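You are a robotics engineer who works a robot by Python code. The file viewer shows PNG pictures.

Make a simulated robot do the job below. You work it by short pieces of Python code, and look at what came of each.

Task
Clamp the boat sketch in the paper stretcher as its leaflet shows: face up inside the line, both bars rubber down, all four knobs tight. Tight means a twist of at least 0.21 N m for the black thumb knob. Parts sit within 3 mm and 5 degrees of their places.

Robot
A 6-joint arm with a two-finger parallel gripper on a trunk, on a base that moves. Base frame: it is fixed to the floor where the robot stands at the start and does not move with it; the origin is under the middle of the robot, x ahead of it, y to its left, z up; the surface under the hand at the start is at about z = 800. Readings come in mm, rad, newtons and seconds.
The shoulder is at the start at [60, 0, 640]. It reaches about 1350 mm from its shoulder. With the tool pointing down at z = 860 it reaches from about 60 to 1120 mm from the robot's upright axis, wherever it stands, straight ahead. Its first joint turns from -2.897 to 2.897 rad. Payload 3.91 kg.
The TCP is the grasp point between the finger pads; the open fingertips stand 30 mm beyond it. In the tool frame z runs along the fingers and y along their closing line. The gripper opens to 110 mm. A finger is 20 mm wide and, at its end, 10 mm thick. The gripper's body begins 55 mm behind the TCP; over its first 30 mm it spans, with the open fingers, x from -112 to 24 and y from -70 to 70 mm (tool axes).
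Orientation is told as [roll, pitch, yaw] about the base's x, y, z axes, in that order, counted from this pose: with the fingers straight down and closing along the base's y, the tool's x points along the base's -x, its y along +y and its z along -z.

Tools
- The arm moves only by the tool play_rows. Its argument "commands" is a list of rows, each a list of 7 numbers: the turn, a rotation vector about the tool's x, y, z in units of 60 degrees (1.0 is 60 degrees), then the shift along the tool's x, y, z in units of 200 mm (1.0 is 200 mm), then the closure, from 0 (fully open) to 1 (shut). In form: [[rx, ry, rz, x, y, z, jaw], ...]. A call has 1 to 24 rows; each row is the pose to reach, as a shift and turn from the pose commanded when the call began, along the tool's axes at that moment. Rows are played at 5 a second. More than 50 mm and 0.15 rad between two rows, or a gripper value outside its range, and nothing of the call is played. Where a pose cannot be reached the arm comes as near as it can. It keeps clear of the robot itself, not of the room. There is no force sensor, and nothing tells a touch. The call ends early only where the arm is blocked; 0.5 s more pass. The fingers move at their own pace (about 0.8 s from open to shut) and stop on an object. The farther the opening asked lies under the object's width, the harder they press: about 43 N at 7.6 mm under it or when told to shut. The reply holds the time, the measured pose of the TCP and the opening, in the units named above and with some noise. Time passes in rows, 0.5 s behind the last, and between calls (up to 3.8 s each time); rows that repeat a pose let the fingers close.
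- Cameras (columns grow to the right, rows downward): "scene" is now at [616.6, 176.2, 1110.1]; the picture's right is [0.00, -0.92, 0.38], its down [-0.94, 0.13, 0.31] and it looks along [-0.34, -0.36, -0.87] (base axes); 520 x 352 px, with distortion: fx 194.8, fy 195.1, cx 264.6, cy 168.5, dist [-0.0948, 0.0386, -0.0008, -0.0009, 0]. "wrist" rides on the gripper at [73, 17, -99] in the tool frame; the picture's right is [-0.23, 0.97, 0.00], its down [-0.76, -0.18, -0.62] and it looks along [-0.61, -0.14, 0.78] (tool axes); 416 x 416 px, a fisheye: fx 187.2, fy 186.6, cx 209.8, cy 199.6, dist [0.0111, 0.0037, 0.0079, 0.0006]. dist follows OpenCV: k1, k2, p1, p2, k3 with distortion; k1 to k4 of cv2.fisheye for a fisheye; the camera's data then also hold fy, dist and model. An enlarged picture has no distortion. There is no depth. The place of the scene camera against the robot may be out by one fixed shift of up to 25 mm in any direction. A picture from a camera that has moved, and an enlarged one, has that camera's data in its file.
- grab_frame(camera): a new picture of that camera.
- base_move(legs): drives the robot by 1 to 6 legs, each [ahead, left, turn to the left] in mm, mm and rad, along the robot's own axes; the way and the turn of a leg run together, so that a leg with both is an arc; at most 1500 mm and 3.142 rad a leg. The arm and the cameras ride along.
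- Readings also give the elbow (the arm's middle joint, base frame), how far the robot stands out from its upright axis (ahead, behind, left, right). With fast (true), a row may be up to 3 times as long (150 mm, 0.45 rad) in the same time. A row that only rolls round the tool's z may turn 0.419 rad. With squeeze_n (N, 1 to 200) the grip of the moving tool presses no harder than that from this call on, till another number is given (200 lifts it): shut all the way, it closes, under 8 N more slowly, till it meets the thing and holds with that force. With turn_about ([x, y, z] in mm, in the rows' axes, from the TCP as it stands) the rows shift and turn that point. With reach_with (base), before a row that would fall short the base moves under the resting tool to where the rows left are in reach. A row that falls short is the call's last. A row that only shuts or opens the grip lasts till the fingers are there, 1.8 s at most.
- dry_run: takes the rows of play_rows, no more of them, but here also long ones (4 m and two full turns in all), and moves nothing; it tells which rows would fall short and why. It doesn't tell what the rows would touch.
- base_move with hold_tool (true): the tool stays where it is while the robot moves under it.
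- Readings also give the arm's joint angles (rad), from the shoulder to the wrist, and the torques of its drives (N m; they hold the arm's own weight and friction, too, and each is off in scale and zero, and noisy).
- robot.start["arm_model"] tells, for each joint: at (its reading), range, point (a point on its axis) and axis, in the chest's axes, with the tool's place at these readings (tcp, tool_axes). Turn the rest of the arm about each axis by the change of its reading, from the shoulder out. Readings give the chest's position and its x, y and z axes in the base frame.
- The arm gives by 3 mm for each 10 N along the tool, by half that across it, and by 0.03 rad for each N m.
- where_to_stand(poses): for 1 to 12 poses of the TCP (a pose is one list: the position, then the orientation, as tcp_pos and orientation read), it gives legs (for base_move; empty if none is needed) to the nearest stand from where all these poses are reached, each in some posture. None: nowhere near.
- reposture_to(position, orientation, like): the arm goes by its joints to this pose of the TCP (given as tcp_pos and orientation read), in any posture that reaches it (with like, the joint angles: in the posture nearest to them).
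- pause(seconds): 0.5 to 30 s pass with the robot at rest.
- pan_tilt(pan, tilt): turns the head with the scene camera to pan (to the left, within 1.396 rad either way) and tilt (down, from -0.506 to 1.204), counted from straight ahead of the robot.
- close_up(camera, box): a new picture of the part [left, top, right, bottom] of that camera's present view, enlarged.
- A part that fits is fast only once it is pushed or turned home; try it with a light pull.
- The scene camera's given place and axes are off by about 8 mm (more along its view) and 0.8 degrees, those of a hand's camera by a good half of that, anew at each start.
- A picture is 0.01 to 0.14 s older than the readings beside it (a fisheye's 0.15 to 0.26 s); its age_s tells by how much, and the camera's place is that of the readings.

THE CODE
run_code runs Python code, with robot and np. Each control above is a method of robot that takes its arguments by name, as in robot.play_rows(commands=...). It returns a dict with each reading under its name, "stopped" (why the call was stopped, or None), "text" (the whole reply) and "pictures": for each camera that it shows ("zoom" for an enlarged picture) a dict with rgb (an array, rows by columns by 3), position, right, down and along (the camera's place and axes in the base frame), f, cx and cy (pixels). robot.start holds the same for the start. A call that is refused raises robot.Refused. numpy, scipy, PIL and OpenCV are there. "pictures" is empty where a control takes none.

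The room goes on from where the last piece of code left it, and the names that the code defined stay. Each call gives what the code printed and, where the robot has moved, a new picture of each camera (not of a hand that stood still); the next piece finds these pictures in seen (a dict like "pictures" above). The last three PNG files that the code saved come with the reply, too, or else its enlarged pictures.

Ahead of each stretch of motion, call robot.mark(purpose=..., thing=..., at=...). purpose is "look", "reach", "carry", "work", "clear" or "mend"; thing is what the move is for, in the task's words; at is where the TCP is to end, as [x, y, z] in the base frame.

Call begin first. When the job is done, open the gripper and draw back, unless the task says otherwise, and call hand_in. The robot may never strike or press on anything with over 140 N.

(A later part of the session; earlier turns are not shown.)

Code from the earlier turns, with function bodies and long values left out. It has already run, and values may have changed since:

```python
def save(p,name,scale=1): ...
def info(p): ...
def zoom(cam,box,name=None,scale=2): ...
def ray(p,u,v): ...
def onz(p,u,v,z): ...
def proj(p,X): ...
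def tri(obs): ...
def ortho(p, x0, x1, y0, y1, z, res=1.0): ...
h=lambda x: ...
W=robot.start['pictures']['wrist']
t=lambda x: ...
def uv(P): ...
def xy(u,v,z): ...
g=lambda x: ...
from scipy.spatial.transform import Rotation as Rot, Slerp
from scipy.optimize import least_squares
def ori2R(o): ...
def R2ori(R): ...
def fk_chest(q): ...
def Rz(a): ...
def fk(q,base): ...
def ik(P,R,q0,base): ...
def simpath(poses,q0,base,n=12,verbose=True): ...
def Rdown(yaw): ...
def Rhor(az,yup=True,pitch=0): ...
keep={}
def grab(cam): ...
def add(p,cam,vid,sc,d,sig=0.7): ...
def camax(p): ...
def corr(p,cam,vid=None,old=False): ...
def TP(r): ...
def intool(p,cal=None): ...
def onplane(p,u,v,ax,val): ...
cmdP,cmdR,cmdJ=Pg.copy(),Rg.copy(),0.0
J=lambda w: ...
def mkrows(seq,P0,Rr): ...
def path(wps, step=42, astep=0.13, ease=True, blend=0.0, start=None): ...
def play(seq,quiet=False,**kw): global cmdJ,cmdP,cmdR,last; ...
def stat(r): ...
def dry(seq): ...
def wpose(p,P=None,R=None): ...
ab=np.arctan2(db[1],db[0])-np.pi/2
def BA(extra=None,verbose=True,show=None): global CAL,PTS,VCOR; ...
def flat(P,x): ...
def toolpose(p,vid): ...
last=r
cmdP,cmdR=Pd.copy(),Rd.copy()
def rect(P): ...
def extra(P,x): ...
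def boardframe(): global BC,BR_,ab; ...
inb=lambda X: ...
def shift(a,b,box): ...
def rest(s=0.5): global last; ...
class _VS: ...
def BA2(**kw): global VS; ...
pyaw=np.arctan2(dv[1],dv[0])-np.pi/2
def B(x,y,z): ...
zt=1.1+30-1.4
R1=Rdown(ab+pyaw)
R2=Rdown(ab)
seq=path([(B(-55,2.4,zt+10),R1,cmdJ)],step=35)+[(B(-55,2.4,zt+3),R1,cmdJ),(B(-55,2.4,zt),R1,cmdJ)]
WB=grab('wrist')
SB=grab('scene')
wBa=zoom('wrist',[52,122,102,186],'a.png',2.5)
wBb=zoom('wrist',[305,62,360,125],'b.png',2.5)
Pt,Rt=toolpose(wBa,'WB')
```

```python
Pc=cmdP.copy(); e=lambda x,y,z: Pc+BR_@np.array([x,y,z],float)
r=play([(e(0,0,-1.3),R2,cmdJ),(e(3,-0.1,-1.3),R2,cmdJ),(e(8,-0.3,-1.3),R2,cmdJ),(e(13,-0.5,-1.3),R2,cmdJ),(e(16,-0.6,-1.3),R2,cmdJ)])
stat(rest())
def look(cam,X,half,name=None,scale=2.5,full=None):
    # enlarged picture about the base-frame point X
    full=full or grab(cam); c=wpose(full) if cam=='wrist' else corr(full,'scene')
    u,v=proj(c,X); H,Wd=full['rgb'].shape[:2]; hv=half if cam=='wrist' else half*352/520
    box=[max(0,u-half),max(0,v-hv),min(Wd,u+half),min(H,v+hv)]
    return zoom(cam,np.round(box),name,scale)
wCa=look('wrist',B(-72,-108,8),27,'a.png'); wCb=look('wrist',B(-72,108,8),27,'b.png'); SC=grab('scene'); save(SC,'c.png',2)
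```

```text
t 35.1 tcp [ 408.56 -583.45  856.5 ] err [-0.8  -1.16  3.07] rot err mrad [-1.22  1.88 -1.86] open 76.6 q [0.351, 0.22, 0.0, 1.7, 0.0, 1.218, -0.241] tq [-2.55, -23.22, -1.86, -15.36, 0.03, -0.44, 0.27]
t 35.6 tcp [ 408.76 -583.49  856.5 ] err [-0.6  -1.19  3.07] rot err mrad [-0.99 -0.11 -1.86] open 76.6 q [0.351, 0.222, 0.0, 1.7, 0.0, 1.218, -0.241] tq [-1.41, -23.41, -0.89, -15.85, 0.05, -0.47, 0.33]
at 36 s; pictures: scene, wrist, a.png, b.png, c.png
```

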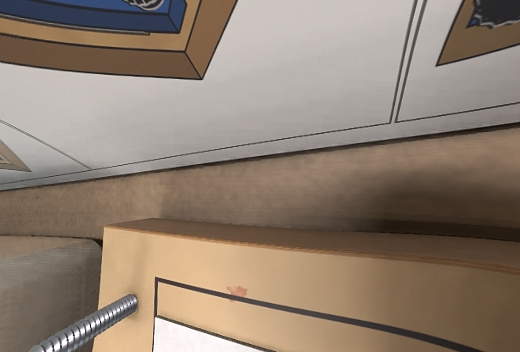

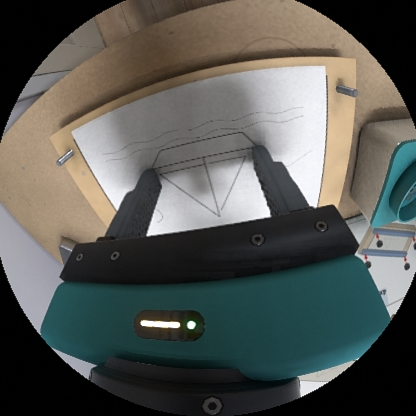

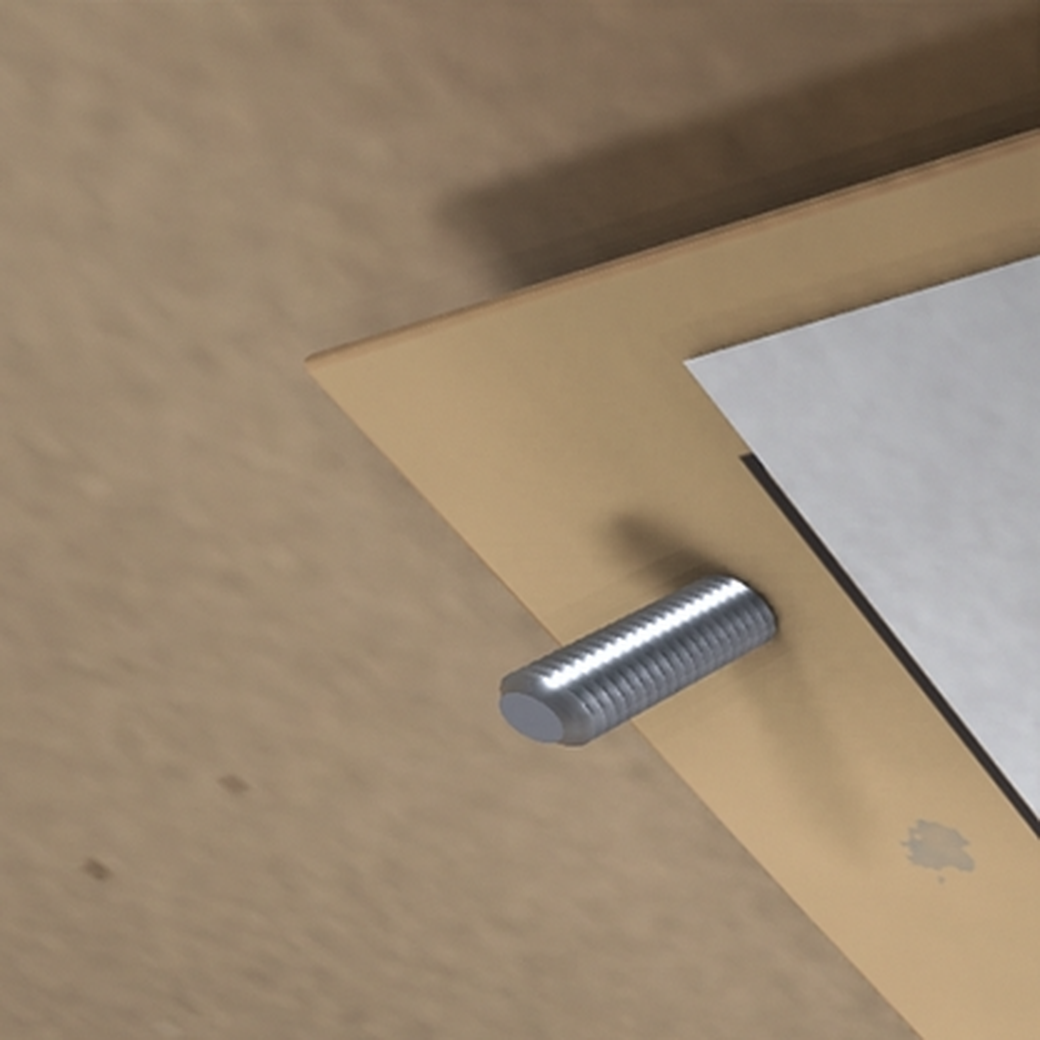

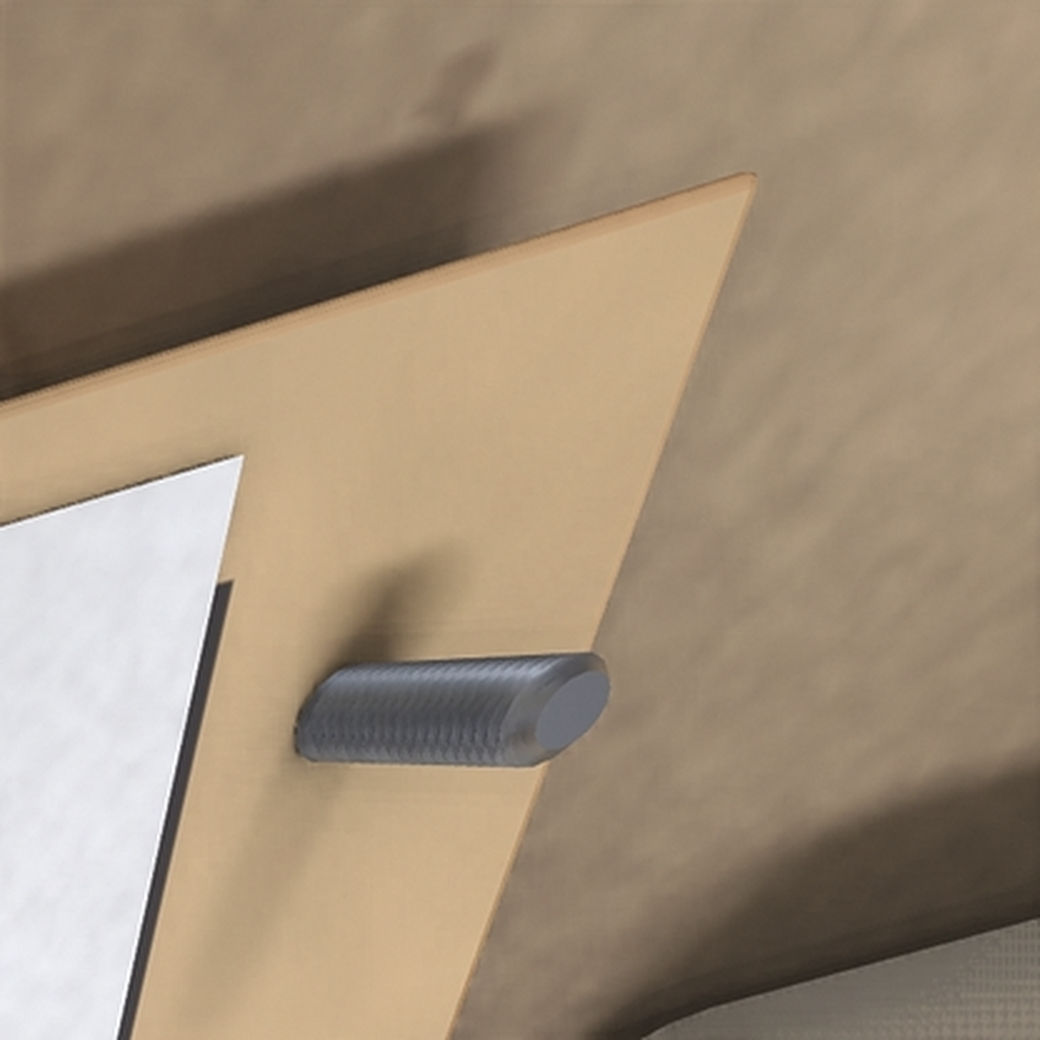

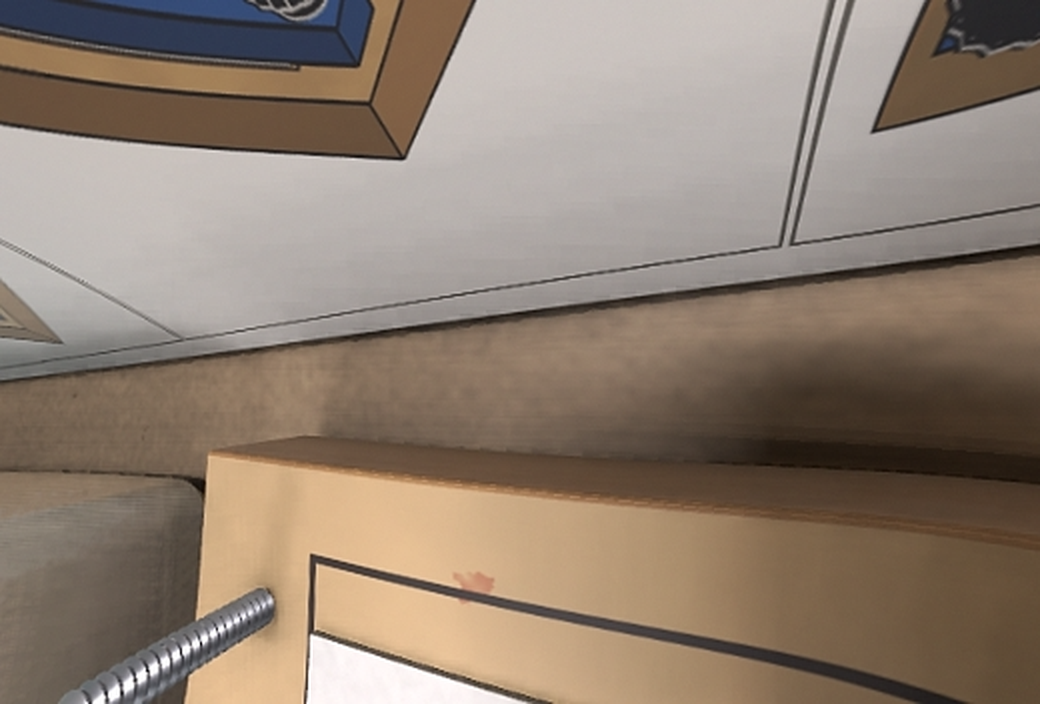

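```python
def px(a,sc): return (a-(sc-1)/2)/sc
def pnp(obs,cam='wrist',sp=1.0,sr=0.003,sig=0.5):
    # obs: (picture, scale, u, v, X); gives a function that maps a picture of this view to its fitted pose
    cs=[corr(o[0],cam) for o in obs]; c0=cs[0]
    D=[ray(c,px(o[2],o[1]),px(o[3],o[1]))[1] for c,o in zip(cs,obs)]
    def f(x):
        Rm=Rot.from_rotvec(x[3:]).as_matrix(); r=[]
        for d,o,c in zip(D,obs,cs):
            w=o[4]-c0['position']-x[:3]; r+=list(np.cross(w/np.linalg.norm(w),Rm@d)/(sig/c['f']*(d@c['along'])**1.5))
        return np.r_[r,x[:3]/sp,x[3:]/sr]
    s=least_squares(f,np.zeros(6),x_scale=[1,1,1,.003,.003,.003]); x=s.x; Rm=Rot.from_rotvec(x[3:]).as_matrix()
    def F(p):
        q=corr(p,cam); q['position']=q['position']+x[:3]
        for k in ('right','down','along'): q[k]=Rm@q[k]
        return q
    print('pnp cost %.1f'%s.cost,x[:3],x[3:]*1000); return F
def tool_of(F,p):
    c=F(p); q=intool(p); R=camax(c)@camax(q).T; return c['position']-R@q['position'],R
F=pnp([(wCa,2.5,531,717,PTS['tNR']),(wCa,2.5,302,360,PTS['bNR']),(wCb,2.5,573,711,PTS['tNL']),(wCb,2.5,758,172,PTS['bNL'])])
Pt,Rt=tool_of(F,wCa); print(inb(Pt),inb(cmdP))
print('NR',inb(onz(F(wCa),g(683),g(361),BC[2]+1.1)),'line outer',inb(onz(F(wCa),g(738),g(456),BC[2])),'NL',inb(onz(F(wCb),g(244),g(455),BC[2]+1.1)),'line outer',inb(onz(F(wCb),g(233),g(580),BC[2])))
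Fs=pnp([(SC,2,315,558,PTS['lFL']),(SC,2,208,454,PTS['bFL'])],'scene'); print('FL',inb(onz(Fs(SC),h(309),h(632),BC[2]+1.1)))
```

```text
pnp cost 5.7 [-0.87 -0.39 -0.68] [-1.41 -0.36  1.16]
[-18.2   -1.72  31.01] [-18.93  -0.69  28.79]
NR [-82.63 -99.65   1.1 ] line outer [ -75.82 -102.12    0.  ] NL [-82.86  99.77   1.1 ] line outer [-75.86 101.63   0.  ]
pnp cost 1.5 [0.22 0.82 0.01] [-1.12  0.44 -1.41]
FL [ 64.98 100.57   1.1 ]
at 36 s; pictures: none, as the robot has not moved
```

```python
Pc=cmdP.copy()
r=play([(e(3,0,-0.2),R2,cmdJ),(e(7,-0.1,-0.2),R2,cmdJ),(e(9.6,-0.1,-0.2),R2,cmdJ)])
stat(rest())
wDa=look('wrist',B(-72,-108,8),27,'a.png'); wDb=look('wrist',B(-72,108,8),27,'b.png'); SD=grab('scene'); sDa=zoom('scene',[90,270,210,352],'c.png',2)
```

```text
t 36.8 tcp [ 417.44 -583.24  855.4 ] err [-1.49 -0.19  2.17] rot err mrad [-1.22  1.88 -1.86] open 76.6 q [0.347, 0.234, 0.0, 1.682, 0.0, 1.223, -0.239] tq [-1.89, -23.71, -1.86, -16.05, 0.01, -0.65, 0.35]
t 37.3 tcp [ 417.66 -583.18  855.4 ] err [-1.28 -0.13  2.17] rot err mrad [-0.99 -0.11 -1.86] open 76.6 q [0.347, 0.234, 0.0, 1.682, 0.0, 1.223, -0.239] tq [-0.9, -24.11, -1.01, -15.33, 0.01, -0.48, 0.3]
at 37 s; pictures: scene, wrist, a.png, b.png, c.png
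```

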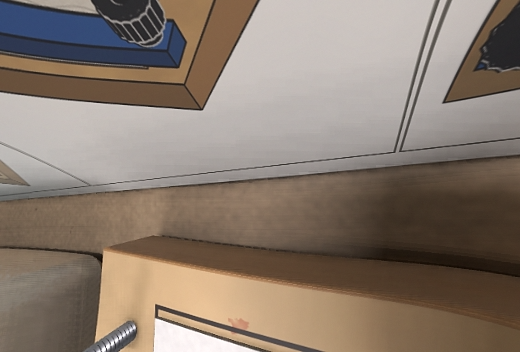

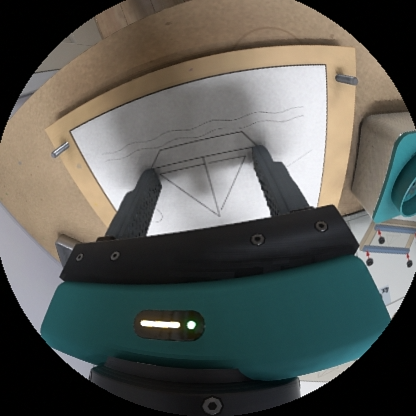

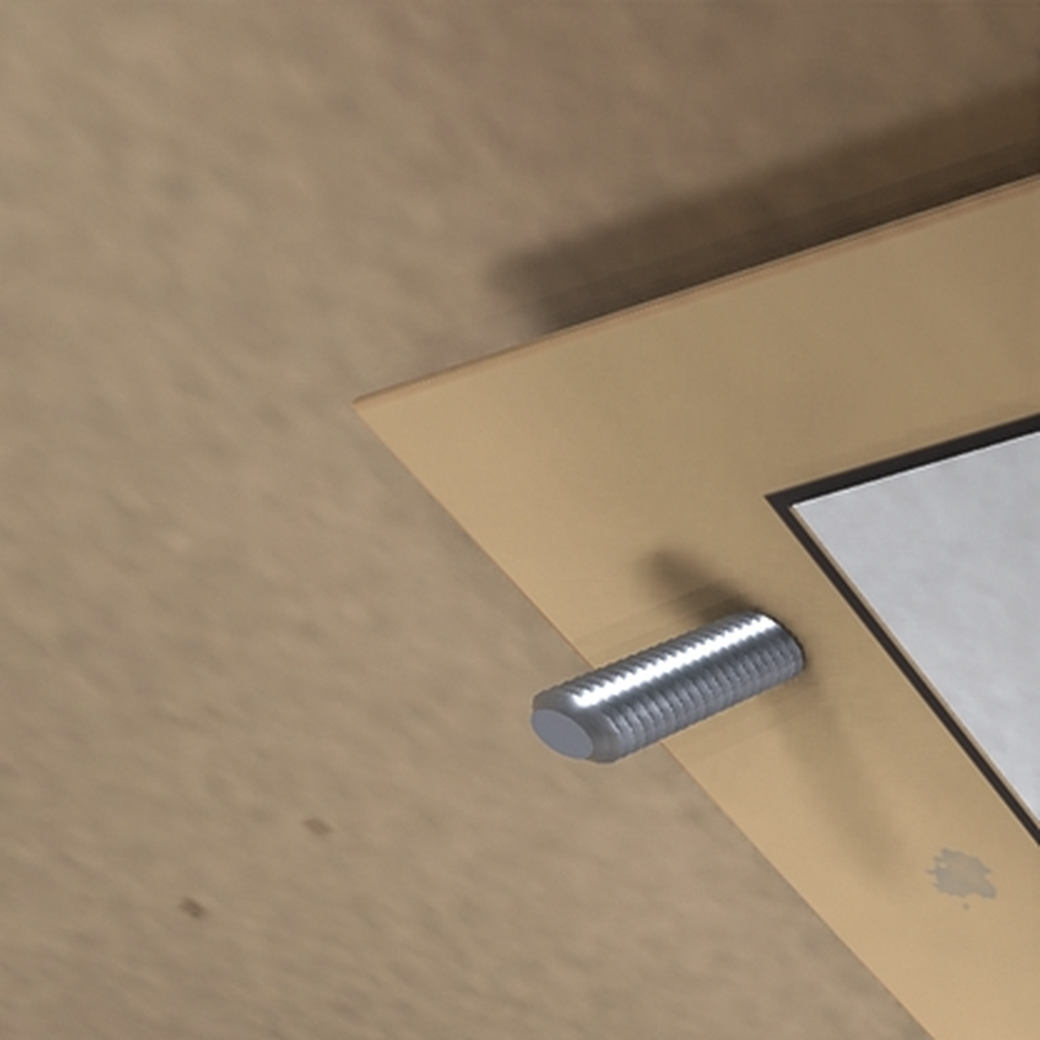

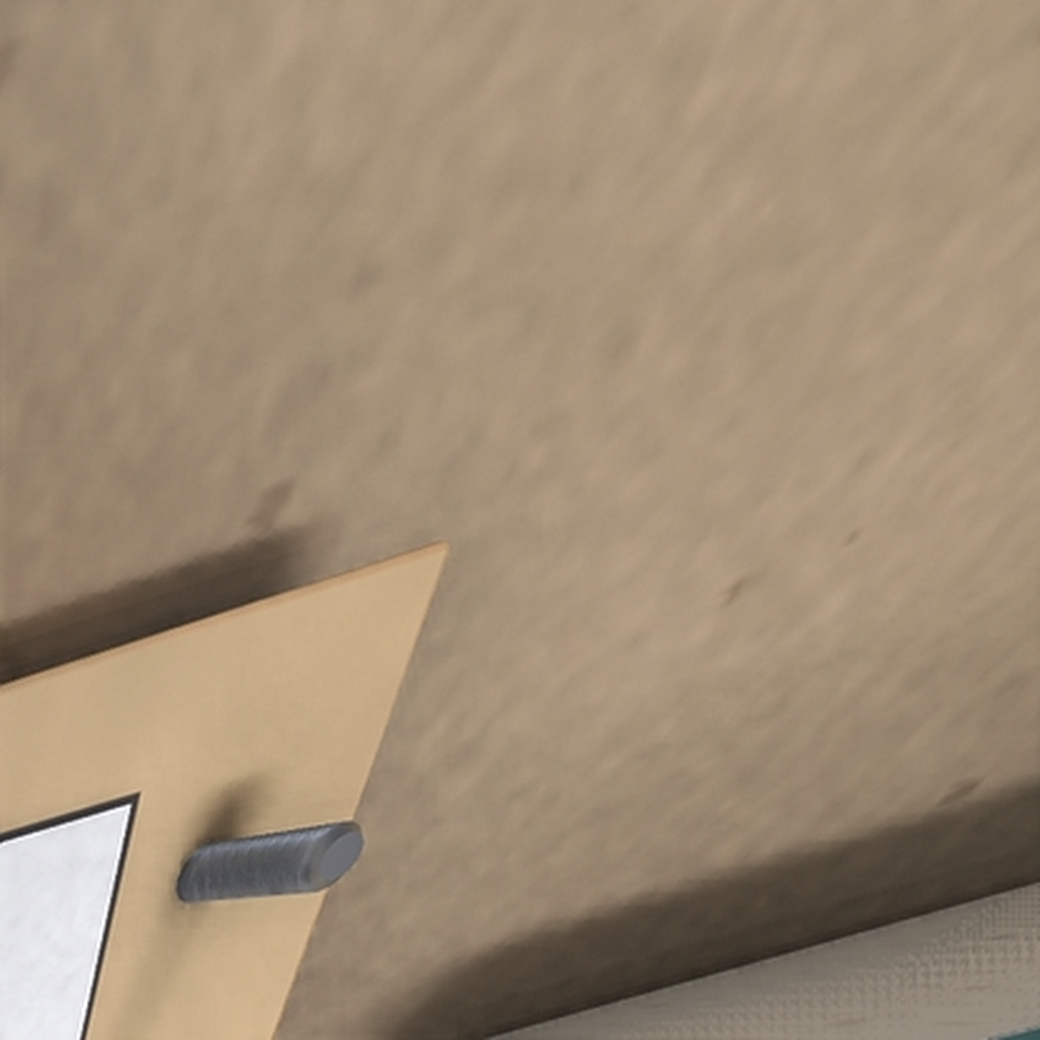

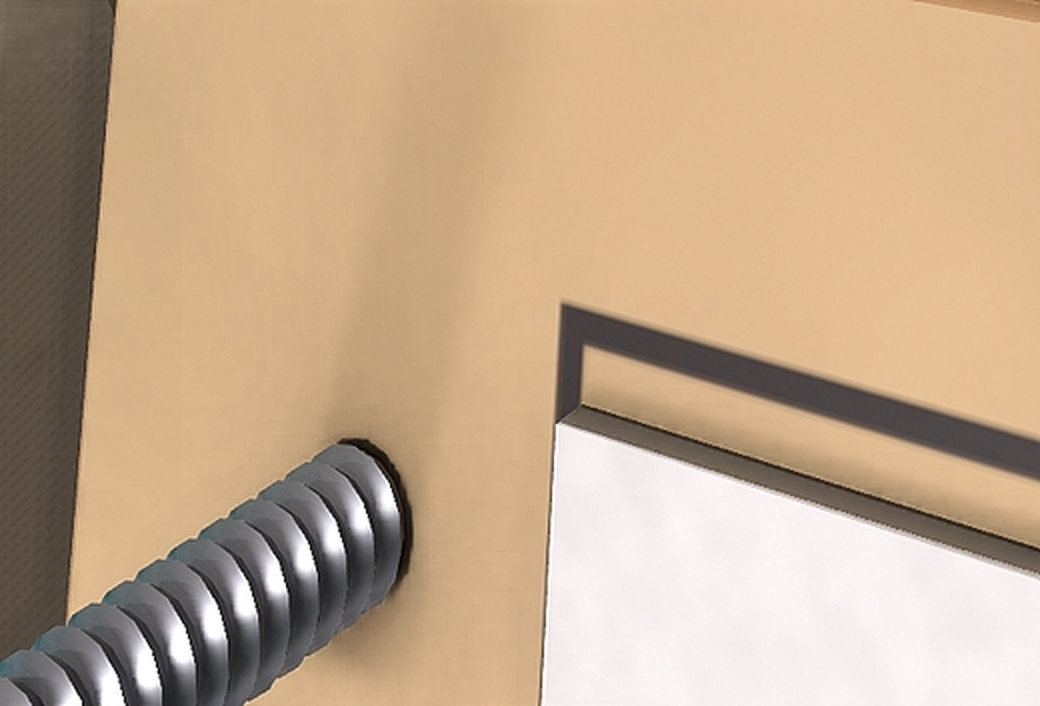

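```python
print(last['stands out'])
Pc=cmdP.copy()
hR=onz(keep['w5bar'],g(114),g(885),814); print('bar1 right hole',uv(hR),'left',uv(PTS['b1L']),np.linalg.norm(hR-PTS['b1L']))
robot.mark(purpose='clear',thing='boat sketch',at=e(0,0,45).tolist())
r=play([(e(0.5,0,0.8),R2,cmdJ),(e(0.5,0,6),R2,cmdJ),(e(0,0,24),R2,cmdJ),(e(-5,3,48),R2,cmdJ)])
r=robot.pan_tilt(pan=0.0,tilt=0.58); print(r['stands out'],r['head pan, tilt'],r['stopped']); last=r
WE=grab('wrist'); SE=grab('scene'); save(WE,'a.png',2.5); save(SE,'b.png',2)
print(cmdR.T@(SE['position']-cmdP))
```

```text
[874.0, 305.0, 305.0, 305.0]
bar1 right hole [451.73 -10.78 814.  ] left [429.7  212.01 811.44] 223.8893258687301
t 38.6 tcp [ 413.21 -579.12  900.5 ] err [-0.94  0.6  -0.73] rot err mrad [ 1.22 -1.88 -0.86] open 76.6 q [0.344, 0.206, 0.0, 1.637, 0.002, 1.293, -0.236] tq [-0.51, -26.83, -0.93, -17.97, -0.08, 0.08, 0.51]
[842.0, 305.0, 305.0, 305.0] [0.03, 0.518] None
[-44.15   4.52  -7.27]
at 40 s; pictures: scene, wrist, a.png, b.png
```

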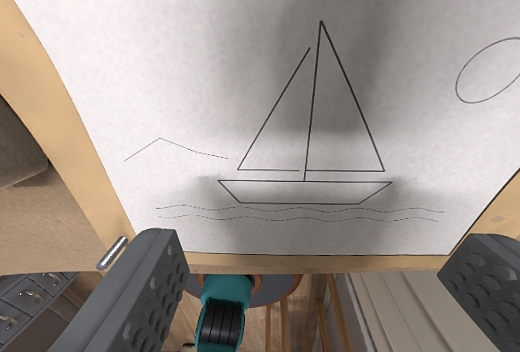

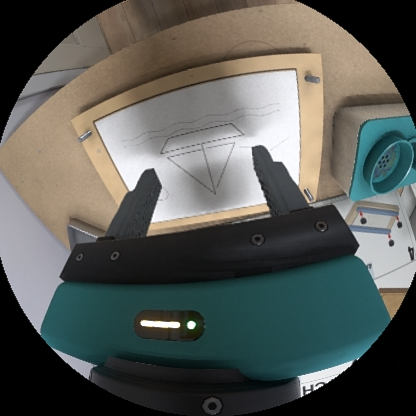

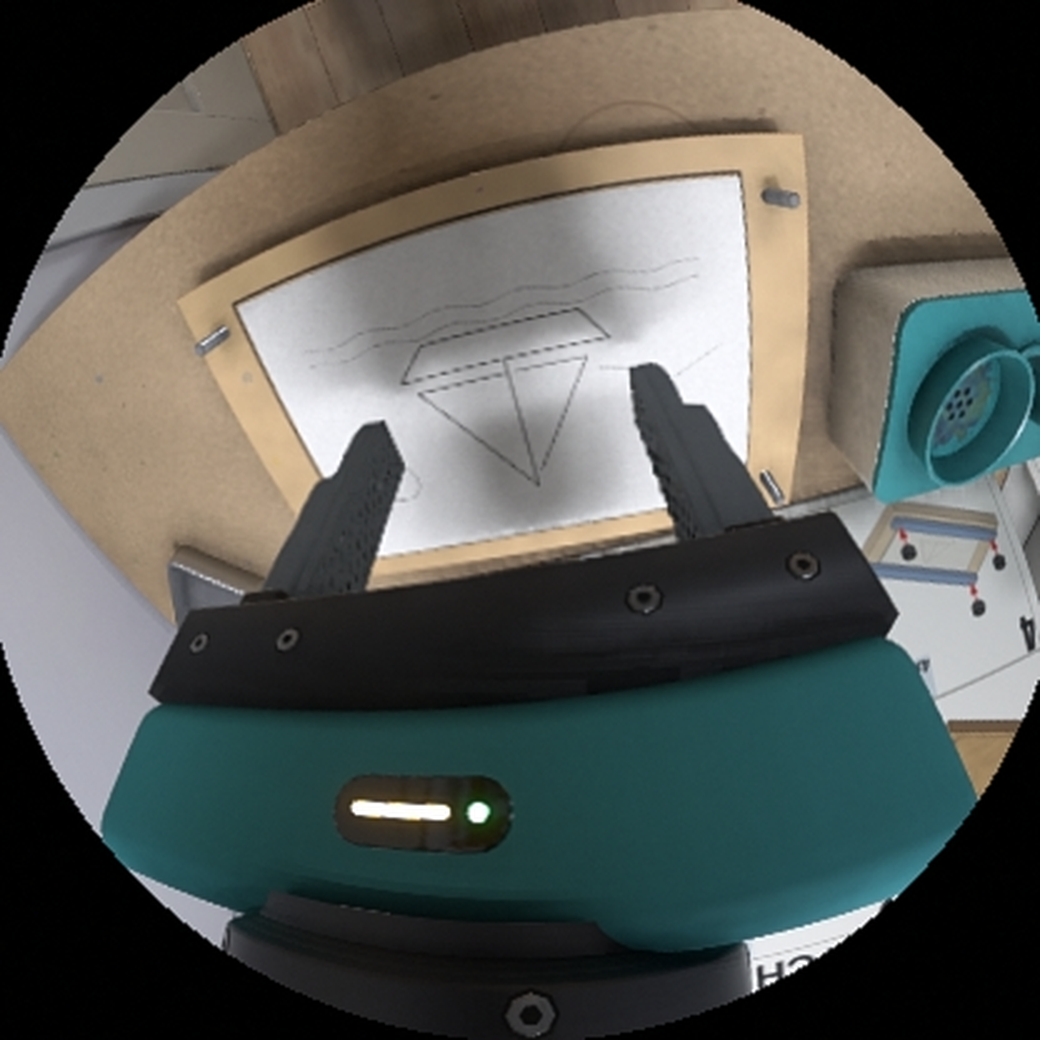

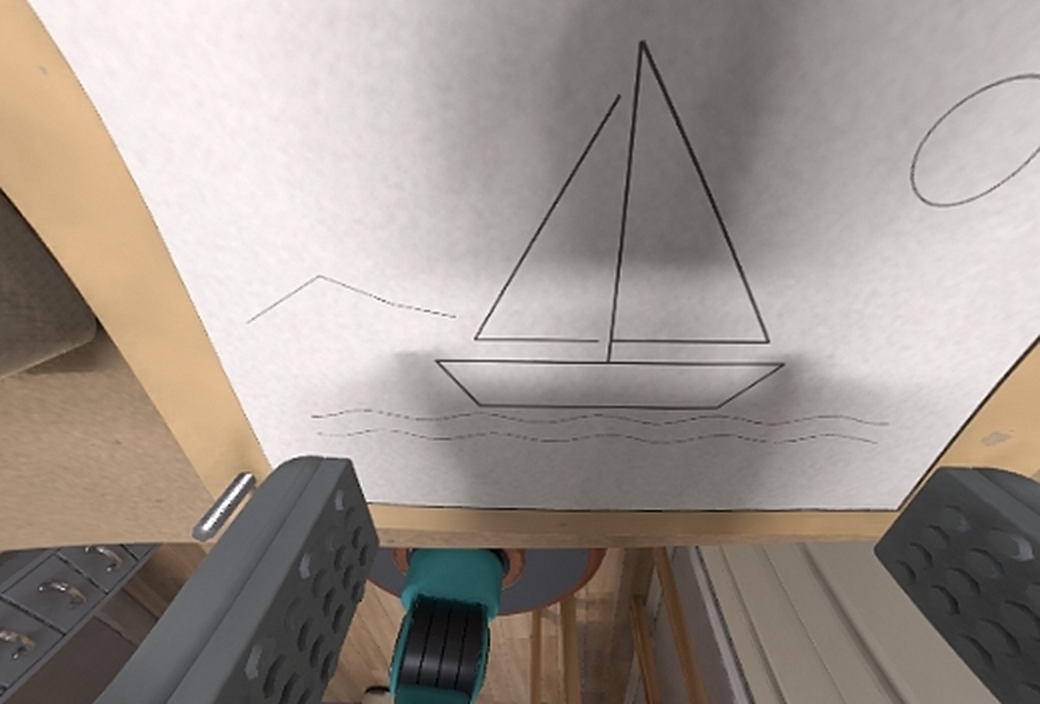

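```python
r=rest(); print(r['head pan, tilt'],r['stands out']); stat(r)
WE=grab('wrist'); SE=grab('scene'); print(cmdR.T@(SE['position']-cmdP))
wEa=zoom('wrist',[66,108,110,152],'a.png',2.5); wEb=zoom('wrist',[285,50,325,90],'b.png',2.5); wEc=zoom('wrist',[285,175,325,215],'c.png',2.5)
wEd=zoom('wrist',[150,112,255,200]); sEd=zoom('scene',[200,10,410,215])
```

```text
[0.03, 0.518] [842.0, 305.0, 305.0, 305.0]
t 40.5 tcp [ 413.54 -578.97  900.7 ] err [-0.6   0.74 -0.53] rot err mrad [ 2.87  1.32 -2.86] open 76.6 q [0.344, 0.206, 0.0, 1.635, 0.002, 1.295, -0.236] tq [0.03, -27.51, -1.14, -17.63, -0.2, 0.03, 0.36]
[-44.15   4.52  -7.27]
at 40 s; pictures: scene, wrist, a.png, b.png, c.png
```

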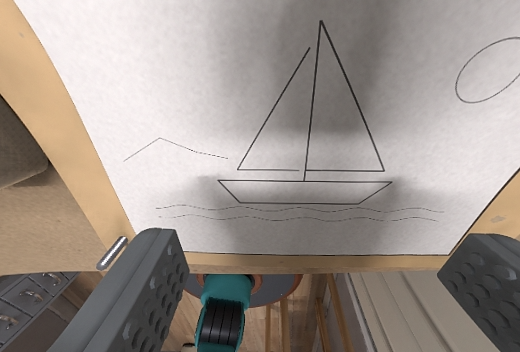

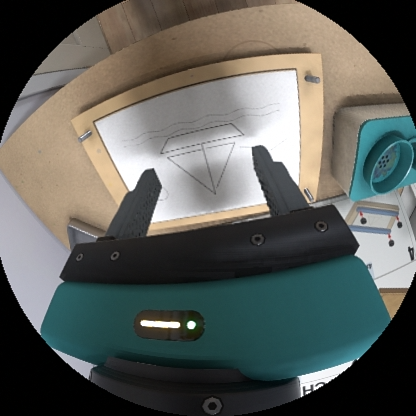

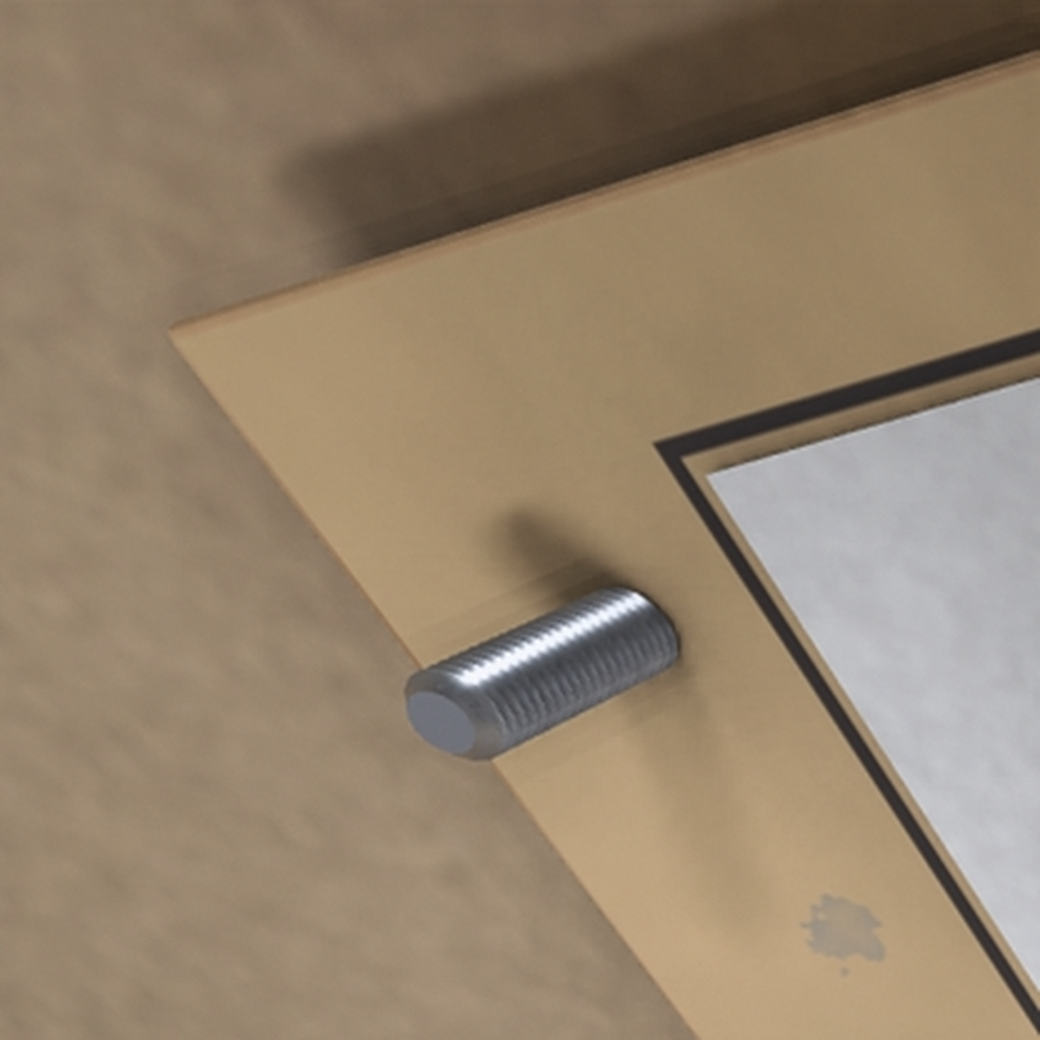

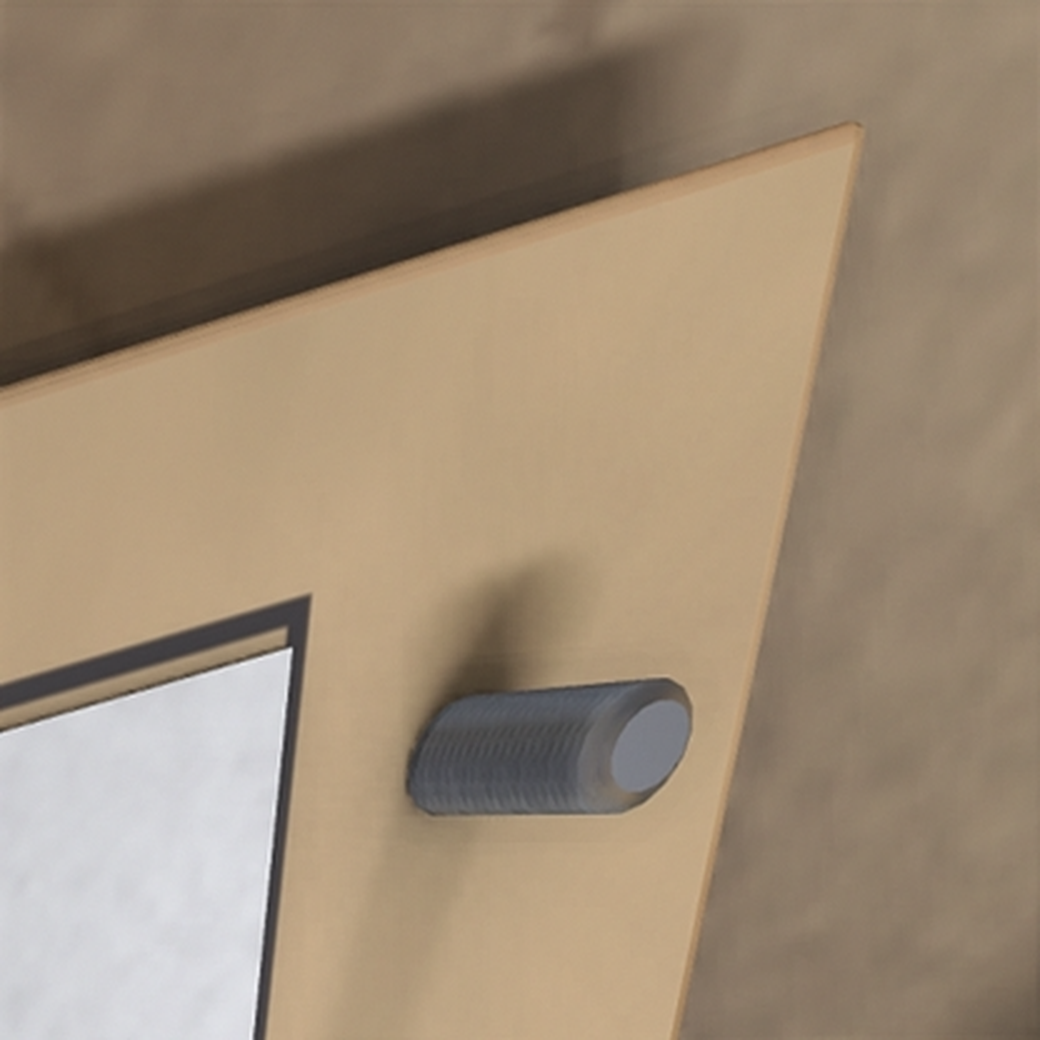

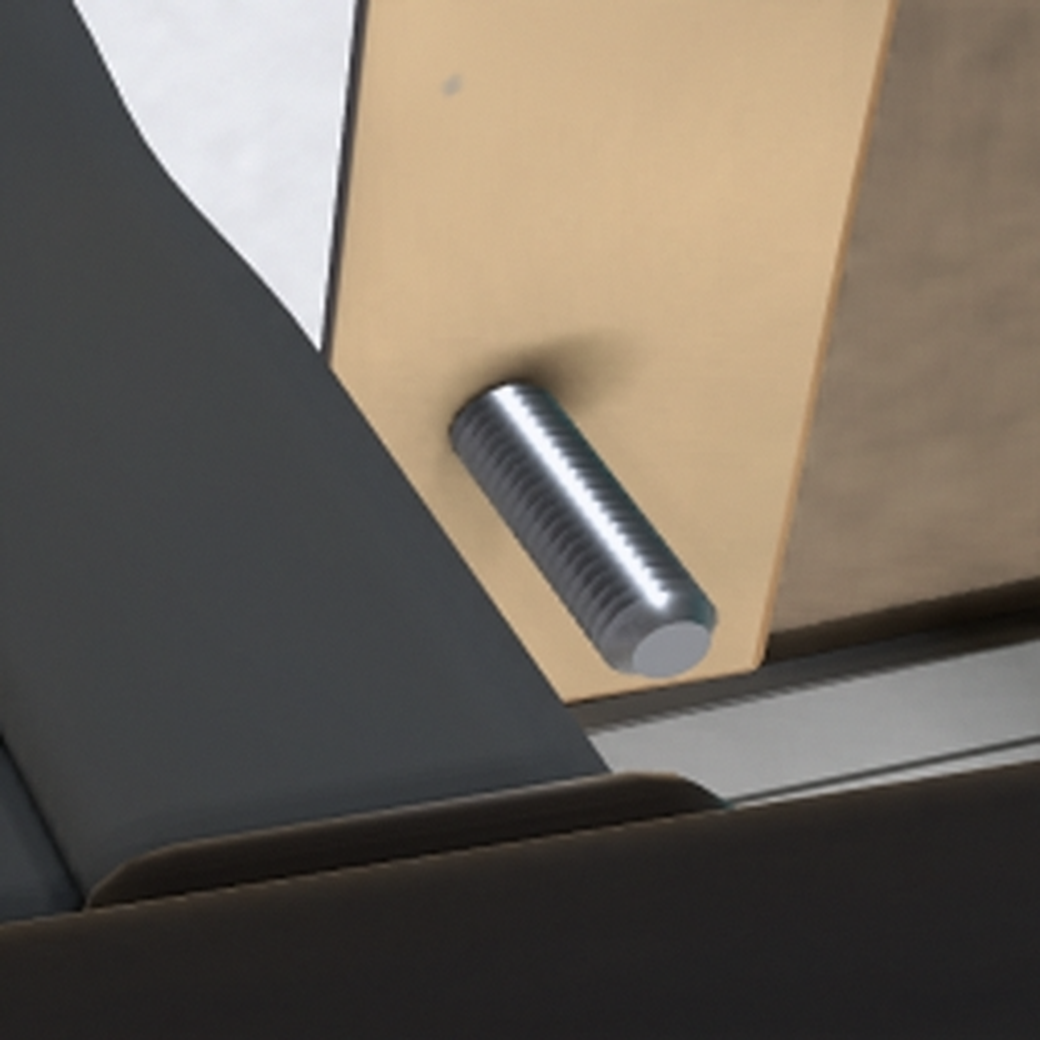

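```python
save(wEd,'a.png',2.5); save(sEd,'b.png',2); sEe=zoom('scene',[75,205,215,300],'c.png',2); sEf=zoom('scene',[405,205,520,300])
```

```text
at 40 s; pictures: a.png, b.png, c.png
```

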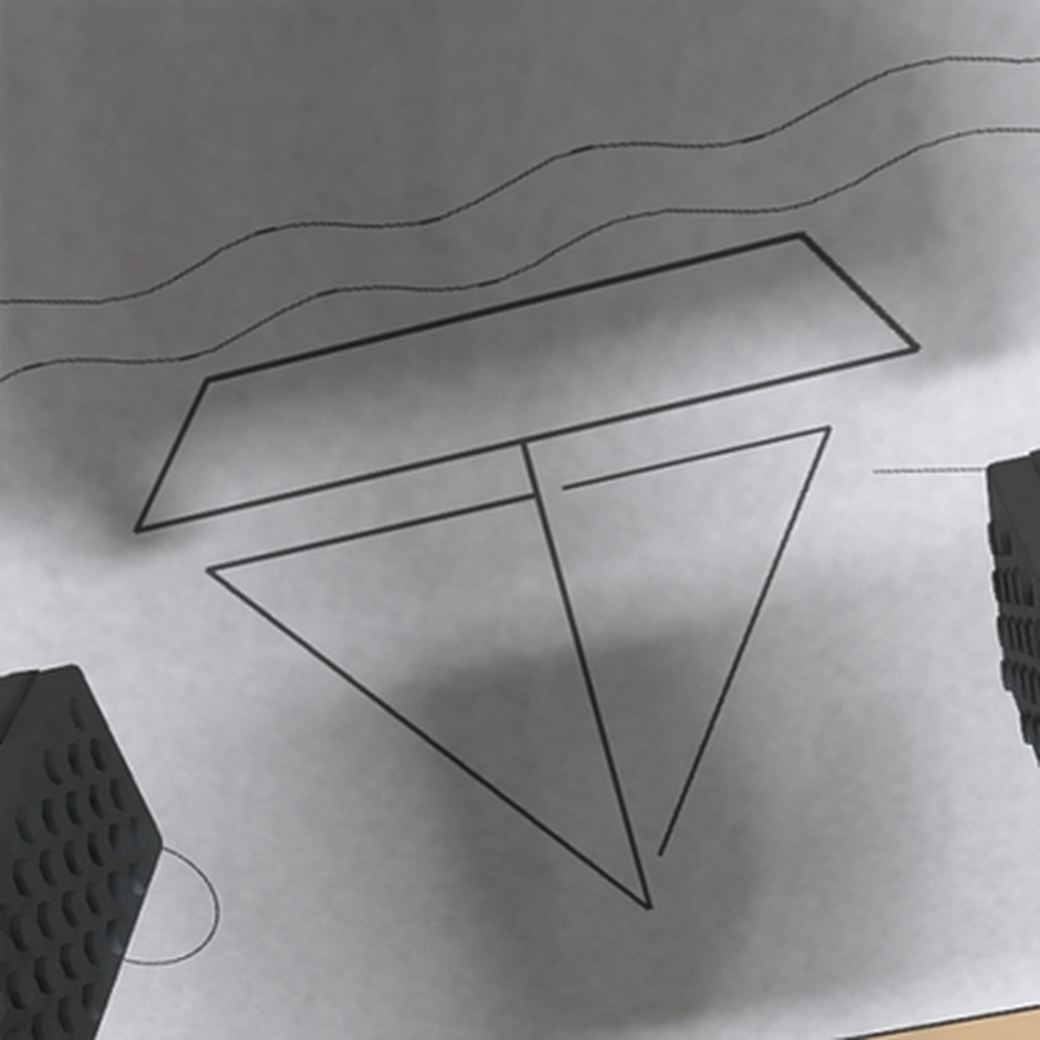

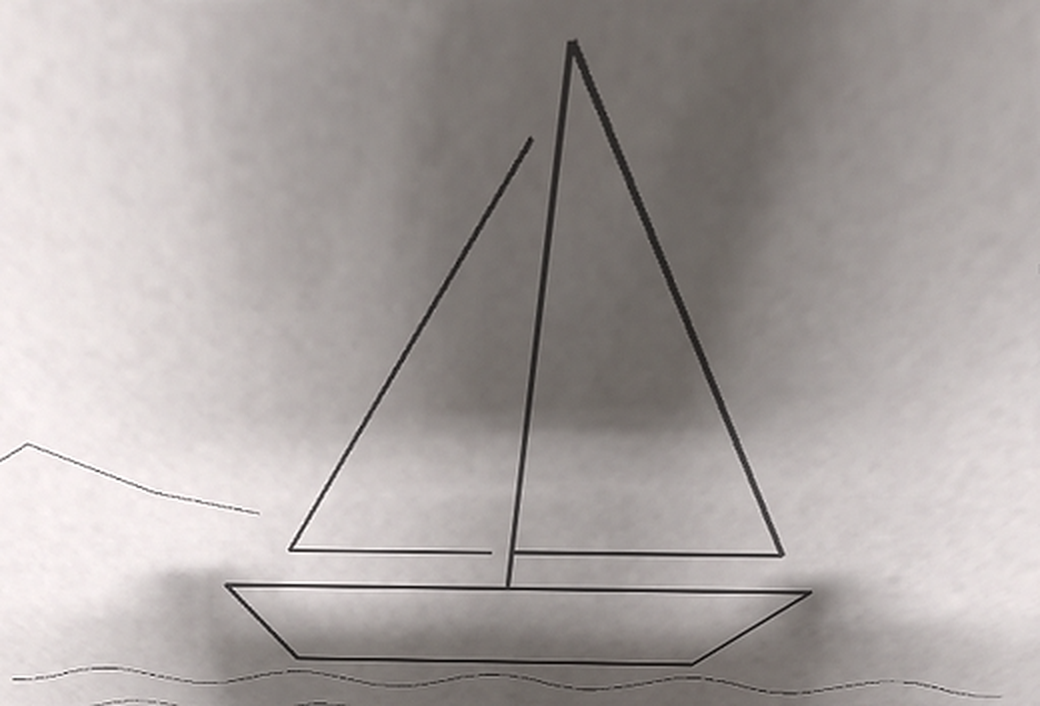

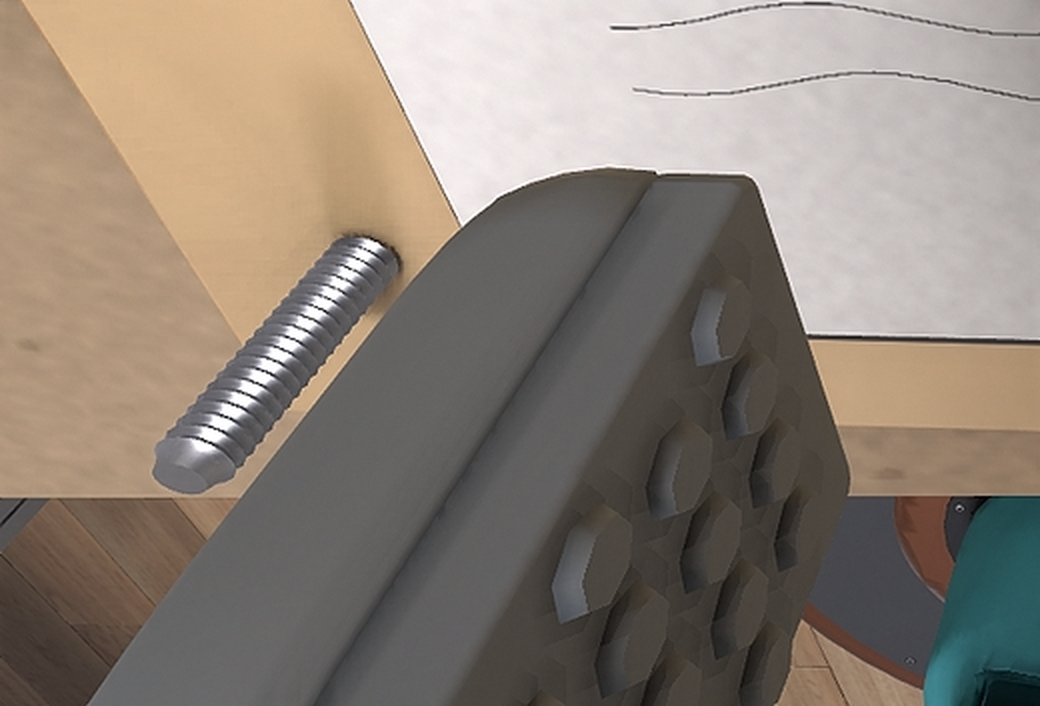

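```python
save(sEf,'a.png',2)
```

```text
at 40 s; pictures: a.png
```

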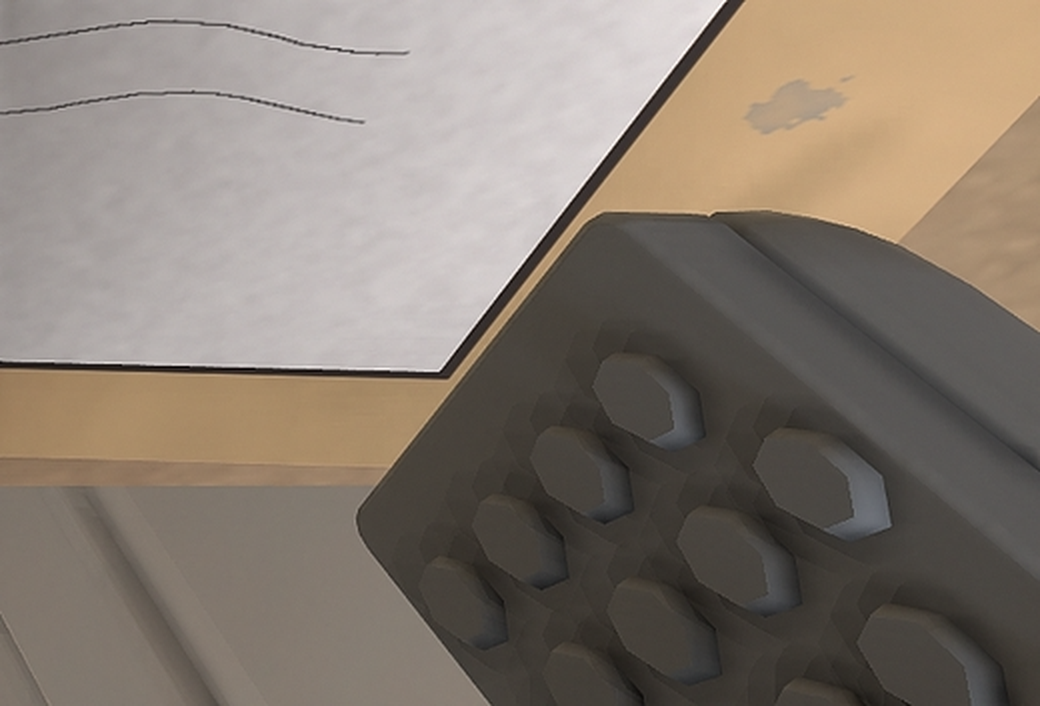

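```python
add(wEa,'wrist','WE',2.5,{'lNR':(666,450),'tNR':(441,722),'bNR':(166,328)},0.5)
add(wEb,'wrist','WE',2.5,{'tNL':(651,745),'bNL':(864,121),'lNL':(301,609)},0.5)
add(wEc,'wrist','WE',2.5,{'tFL':(672,648),'bFL':(766,668)},0.5)
BA2(show='tl'); print(VCOR['WE'][:3],VCOR['WE'][3:]*1000); print(uv(BC),np.degrees(ab),[inb(PTS[n]) for n in('lFL','tFL','bFL')])
cE=corr(wEd,'wrist','WE'); LM={}
for n,(a,b) in {'top':(650,907),'jibtop':(660,854),'jibL':(829,428),'mainR':(209,570),'hullL':(917,348),'hullR':(137,530),'keelL':(803,234),'keelR':(207,380),'mast':(524,441)}.items(): LM[n]=onz(cE,g(a),g(b),BC[2]+1.1)
print({n:inb(X)[:2].round(1).tolist() for n,X in LM.items()})
print('paper NR',inb(onz(corr(wEa,'wrist','WE'),g(706),g(474),BC[2]+1.1)),'NL',inb(onz(corr(wEb,'wrist','WE'),g(292),g(646),BC[2]+1.1)))
PtE,RtE=toolpose(wEa,'WE'); print('true-cmd',uv(PtE-cmdP),Rot.from_matrix(RtE@cmdR.T).as_rotvec()*1000)
T=lambda X:RtE.T@(X-PtE)
so=[(sEd,a,b,T(LM[n]),0.1) for n,(a,b) in {'top':(572,42),'jibtop':(531,138),'jibL':(290,550),'mainR':(782,554),'hullL':(227,585),'hullR':(810,592),'keelL':(297,657),'keelR':(693,664),'mast':(508,587)}.items()]
so+=[(sEe,183,474,T(PTS['tNL']),0.15),(sEf,445,376,T(PTS['lNR']),0.15)]
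fo=[(sEe,752,175,np.array([-9.8,39.0,29.7]),0.6),(sEe,852,485,np.array([9.8,39.0,29.7]),0.6),(sEf,597,212,np.array([-9.8,-39.0,29.7]),0.6),(sEf,354,518,np.array([9.8,-39.0,29.7]),0.6)]
A0=RtE.T@camax(sEd)
def f(x):
    Rw=Rot.from_rotvec(x[3:]).as_matrix()@A0; r=[]
    for p,a,b,X,s in so+fo: r+=list(np.cross(X-x[:3],Rw@(camax(p).T@ray(p,h(a),h(b))[1]))/s)
    return np.array(r)
s=least_squares(f,np.r_[-44,4,-7,0,0,0.]); ST=s.x[:3]; SR=Rot.from_rotvec(s.x[3:]).as_matrix()@A0; print(s.cost,ST,s.x[3:]*1000,np.linalg.norm(s.fun.reshape(-1,3),axis=1))
def stool(p):
    q=dict(p); q['position']=ST.copy(); q['right'],q['down'],q['along']=SR.T; return q
print([onplane(stool(p),h(a),h(b),2,29.7) for p,a,b,_,_ in fo]); print('wrist cam in tool',intool(W)['position'])
```

```text
cost 49.3 n 118 worst [('S6', 'tFR', 1.7), ('W0', 'bFL', 1.5), ('S6', 'lFR', 1.5), ('S0', 'bNL', 1.4), ('W0', 'k2', 1.4)]
wrist [6.05 2.88 2.5 ] [-5.11 -2.89 -0.52] sd [0.26 0.28 0.58] [1.43 1.21 1.15]
scene [ 0.22 -3.68 -6.57] [4.03 0.32 1.65] shift [-2.96 10.27 -6.37] bo [1.47 0.32] 0.1
lFL [ 509.65 -487.07  825.03] [0.61 0.46 0.69]
lFR [ 495.93 -689.19  825.04] [0.64 0.55 0.69]
lNL [ 359.68 -476.9   825.16] [0.53 0.43 0.67]
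lNR [ 345.94 -678.95  825.03] [0.56 0.54 0.68]
tFL [ 500.88 -476.01  846.01] [0.6  0.45 0.67]
tFR [ 485.76 -698.65  846.01] [0.64 0.56 0.68]
tNL [ 369.92 -467.11  846.01] [0.53 0.42 0.65]
tNR [ 354.79 -689.83  845.94] [0.56 0.55 0.66]
[ 1.09 -0.04 -1.09] [-1.19 -0.22  0.54]
[ 427.84 -582.9   825.07] 6.4141389790741385 [array([ 75.13, 101.16,  -0.03]), array([ 65.63, 111.6 ,  20.94]), array([ 89.15, 129.36,  -0.23])]
{'top': [45.9, 0.9], 'jibtop': [38.0, 3.9], 'jibL': [-11.7, 32.6], 'mainR': [-11.4, -37.0], 'hullL': [-17.9, 42.5], 'hullR': [-17.7, -43.0], 'keelL': [-31.6, 32.9], 'keelR': [-31.5, -29.3], 'mast': [-17.7, 0.9]}
paper NR [-73.32 -98.95   1.1 ] NL [-73.56 100.34   1.1 ]
true-cmd [-0.12  0.95 -1.68] [ 1.23 -1.62 -1.22]
7.472070384313483 [-47.9   14.19  -5.31] [0.78 0.62 0.13] [0.37 0.74 1.49 1.11 1.04 0.85 0.35 0.82 1.47 0.67 1.65 1.06 0.74 1.1
 0.09]
[array([-8.94, 39.  , 29.7 ]), array([10.62, 39.12, 29.7 ]), array([ -9.09, -38.88,  29.7 ]), array([  9.74, -39.01,  29.7 ])]
wrist cam in tool [ 68.25  21.31 -98.7 ]
at 40 s; pictures: none, as the robot has not moved
```

```python
hL=PTS['b1L']; d=(hL-hR)[:2]; d/=np.linalg.norm(d); y1=np.arctan2(-d[1],-d[0]); print(np.degrees(y1))
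G1=(hL+hR)/2+np.r_[d*20,0]; G1[2]=804+31.5
Rh=Rdown(y1)
robot.mark(purpose='reach',thing='bar',at=G1.tolist())
seq=path([(xy(352,-440,950),Rdown(ab-0.45),J(50)),(xy(352,-190,950),Rdown(ab-1.05),J(42)),(G1+[0,0,95],Rh,J(40)),(G1+[0,0,50],Rh,J(40))],step=46,blend=1.2)
print(len(seq)); r=play(seq); stat(rest())
WF=grab('wrist'); SF=grab('scene'); save(WF,'a.png',2.5); save(SF,'b.png',2)
```

```text
-73.99016207908618
19
t 45.4 tcp [439.74 120.01 885.8 ] err [ 1.12 -0.33  0.3 ] rot err mrad [-2.2   0.4   4.37] open 40.0 q [-0.567, 0.461, 0.0, 1.297, -0.002, 1.382, 2.073] tq [0.38, -37.81, -1.12, -17.75, -0.34, 0.16, 0.29]
t 45.9 tcp [439.76 120.11 885.7 ] err [ 1.14 -0.24  0.2 ] rot err mrad [-2.2   0.41  2.37] open 40.0 q [-0.567, 0.461, 0.0, 1.297, -0.003, 1.382, 2.073] tq [1.05, -36.73, -1.04, -18.96, -0.29, 0.21, 0.29]
at 46 s; pictures: scene, wrist, a.png, b.png
```

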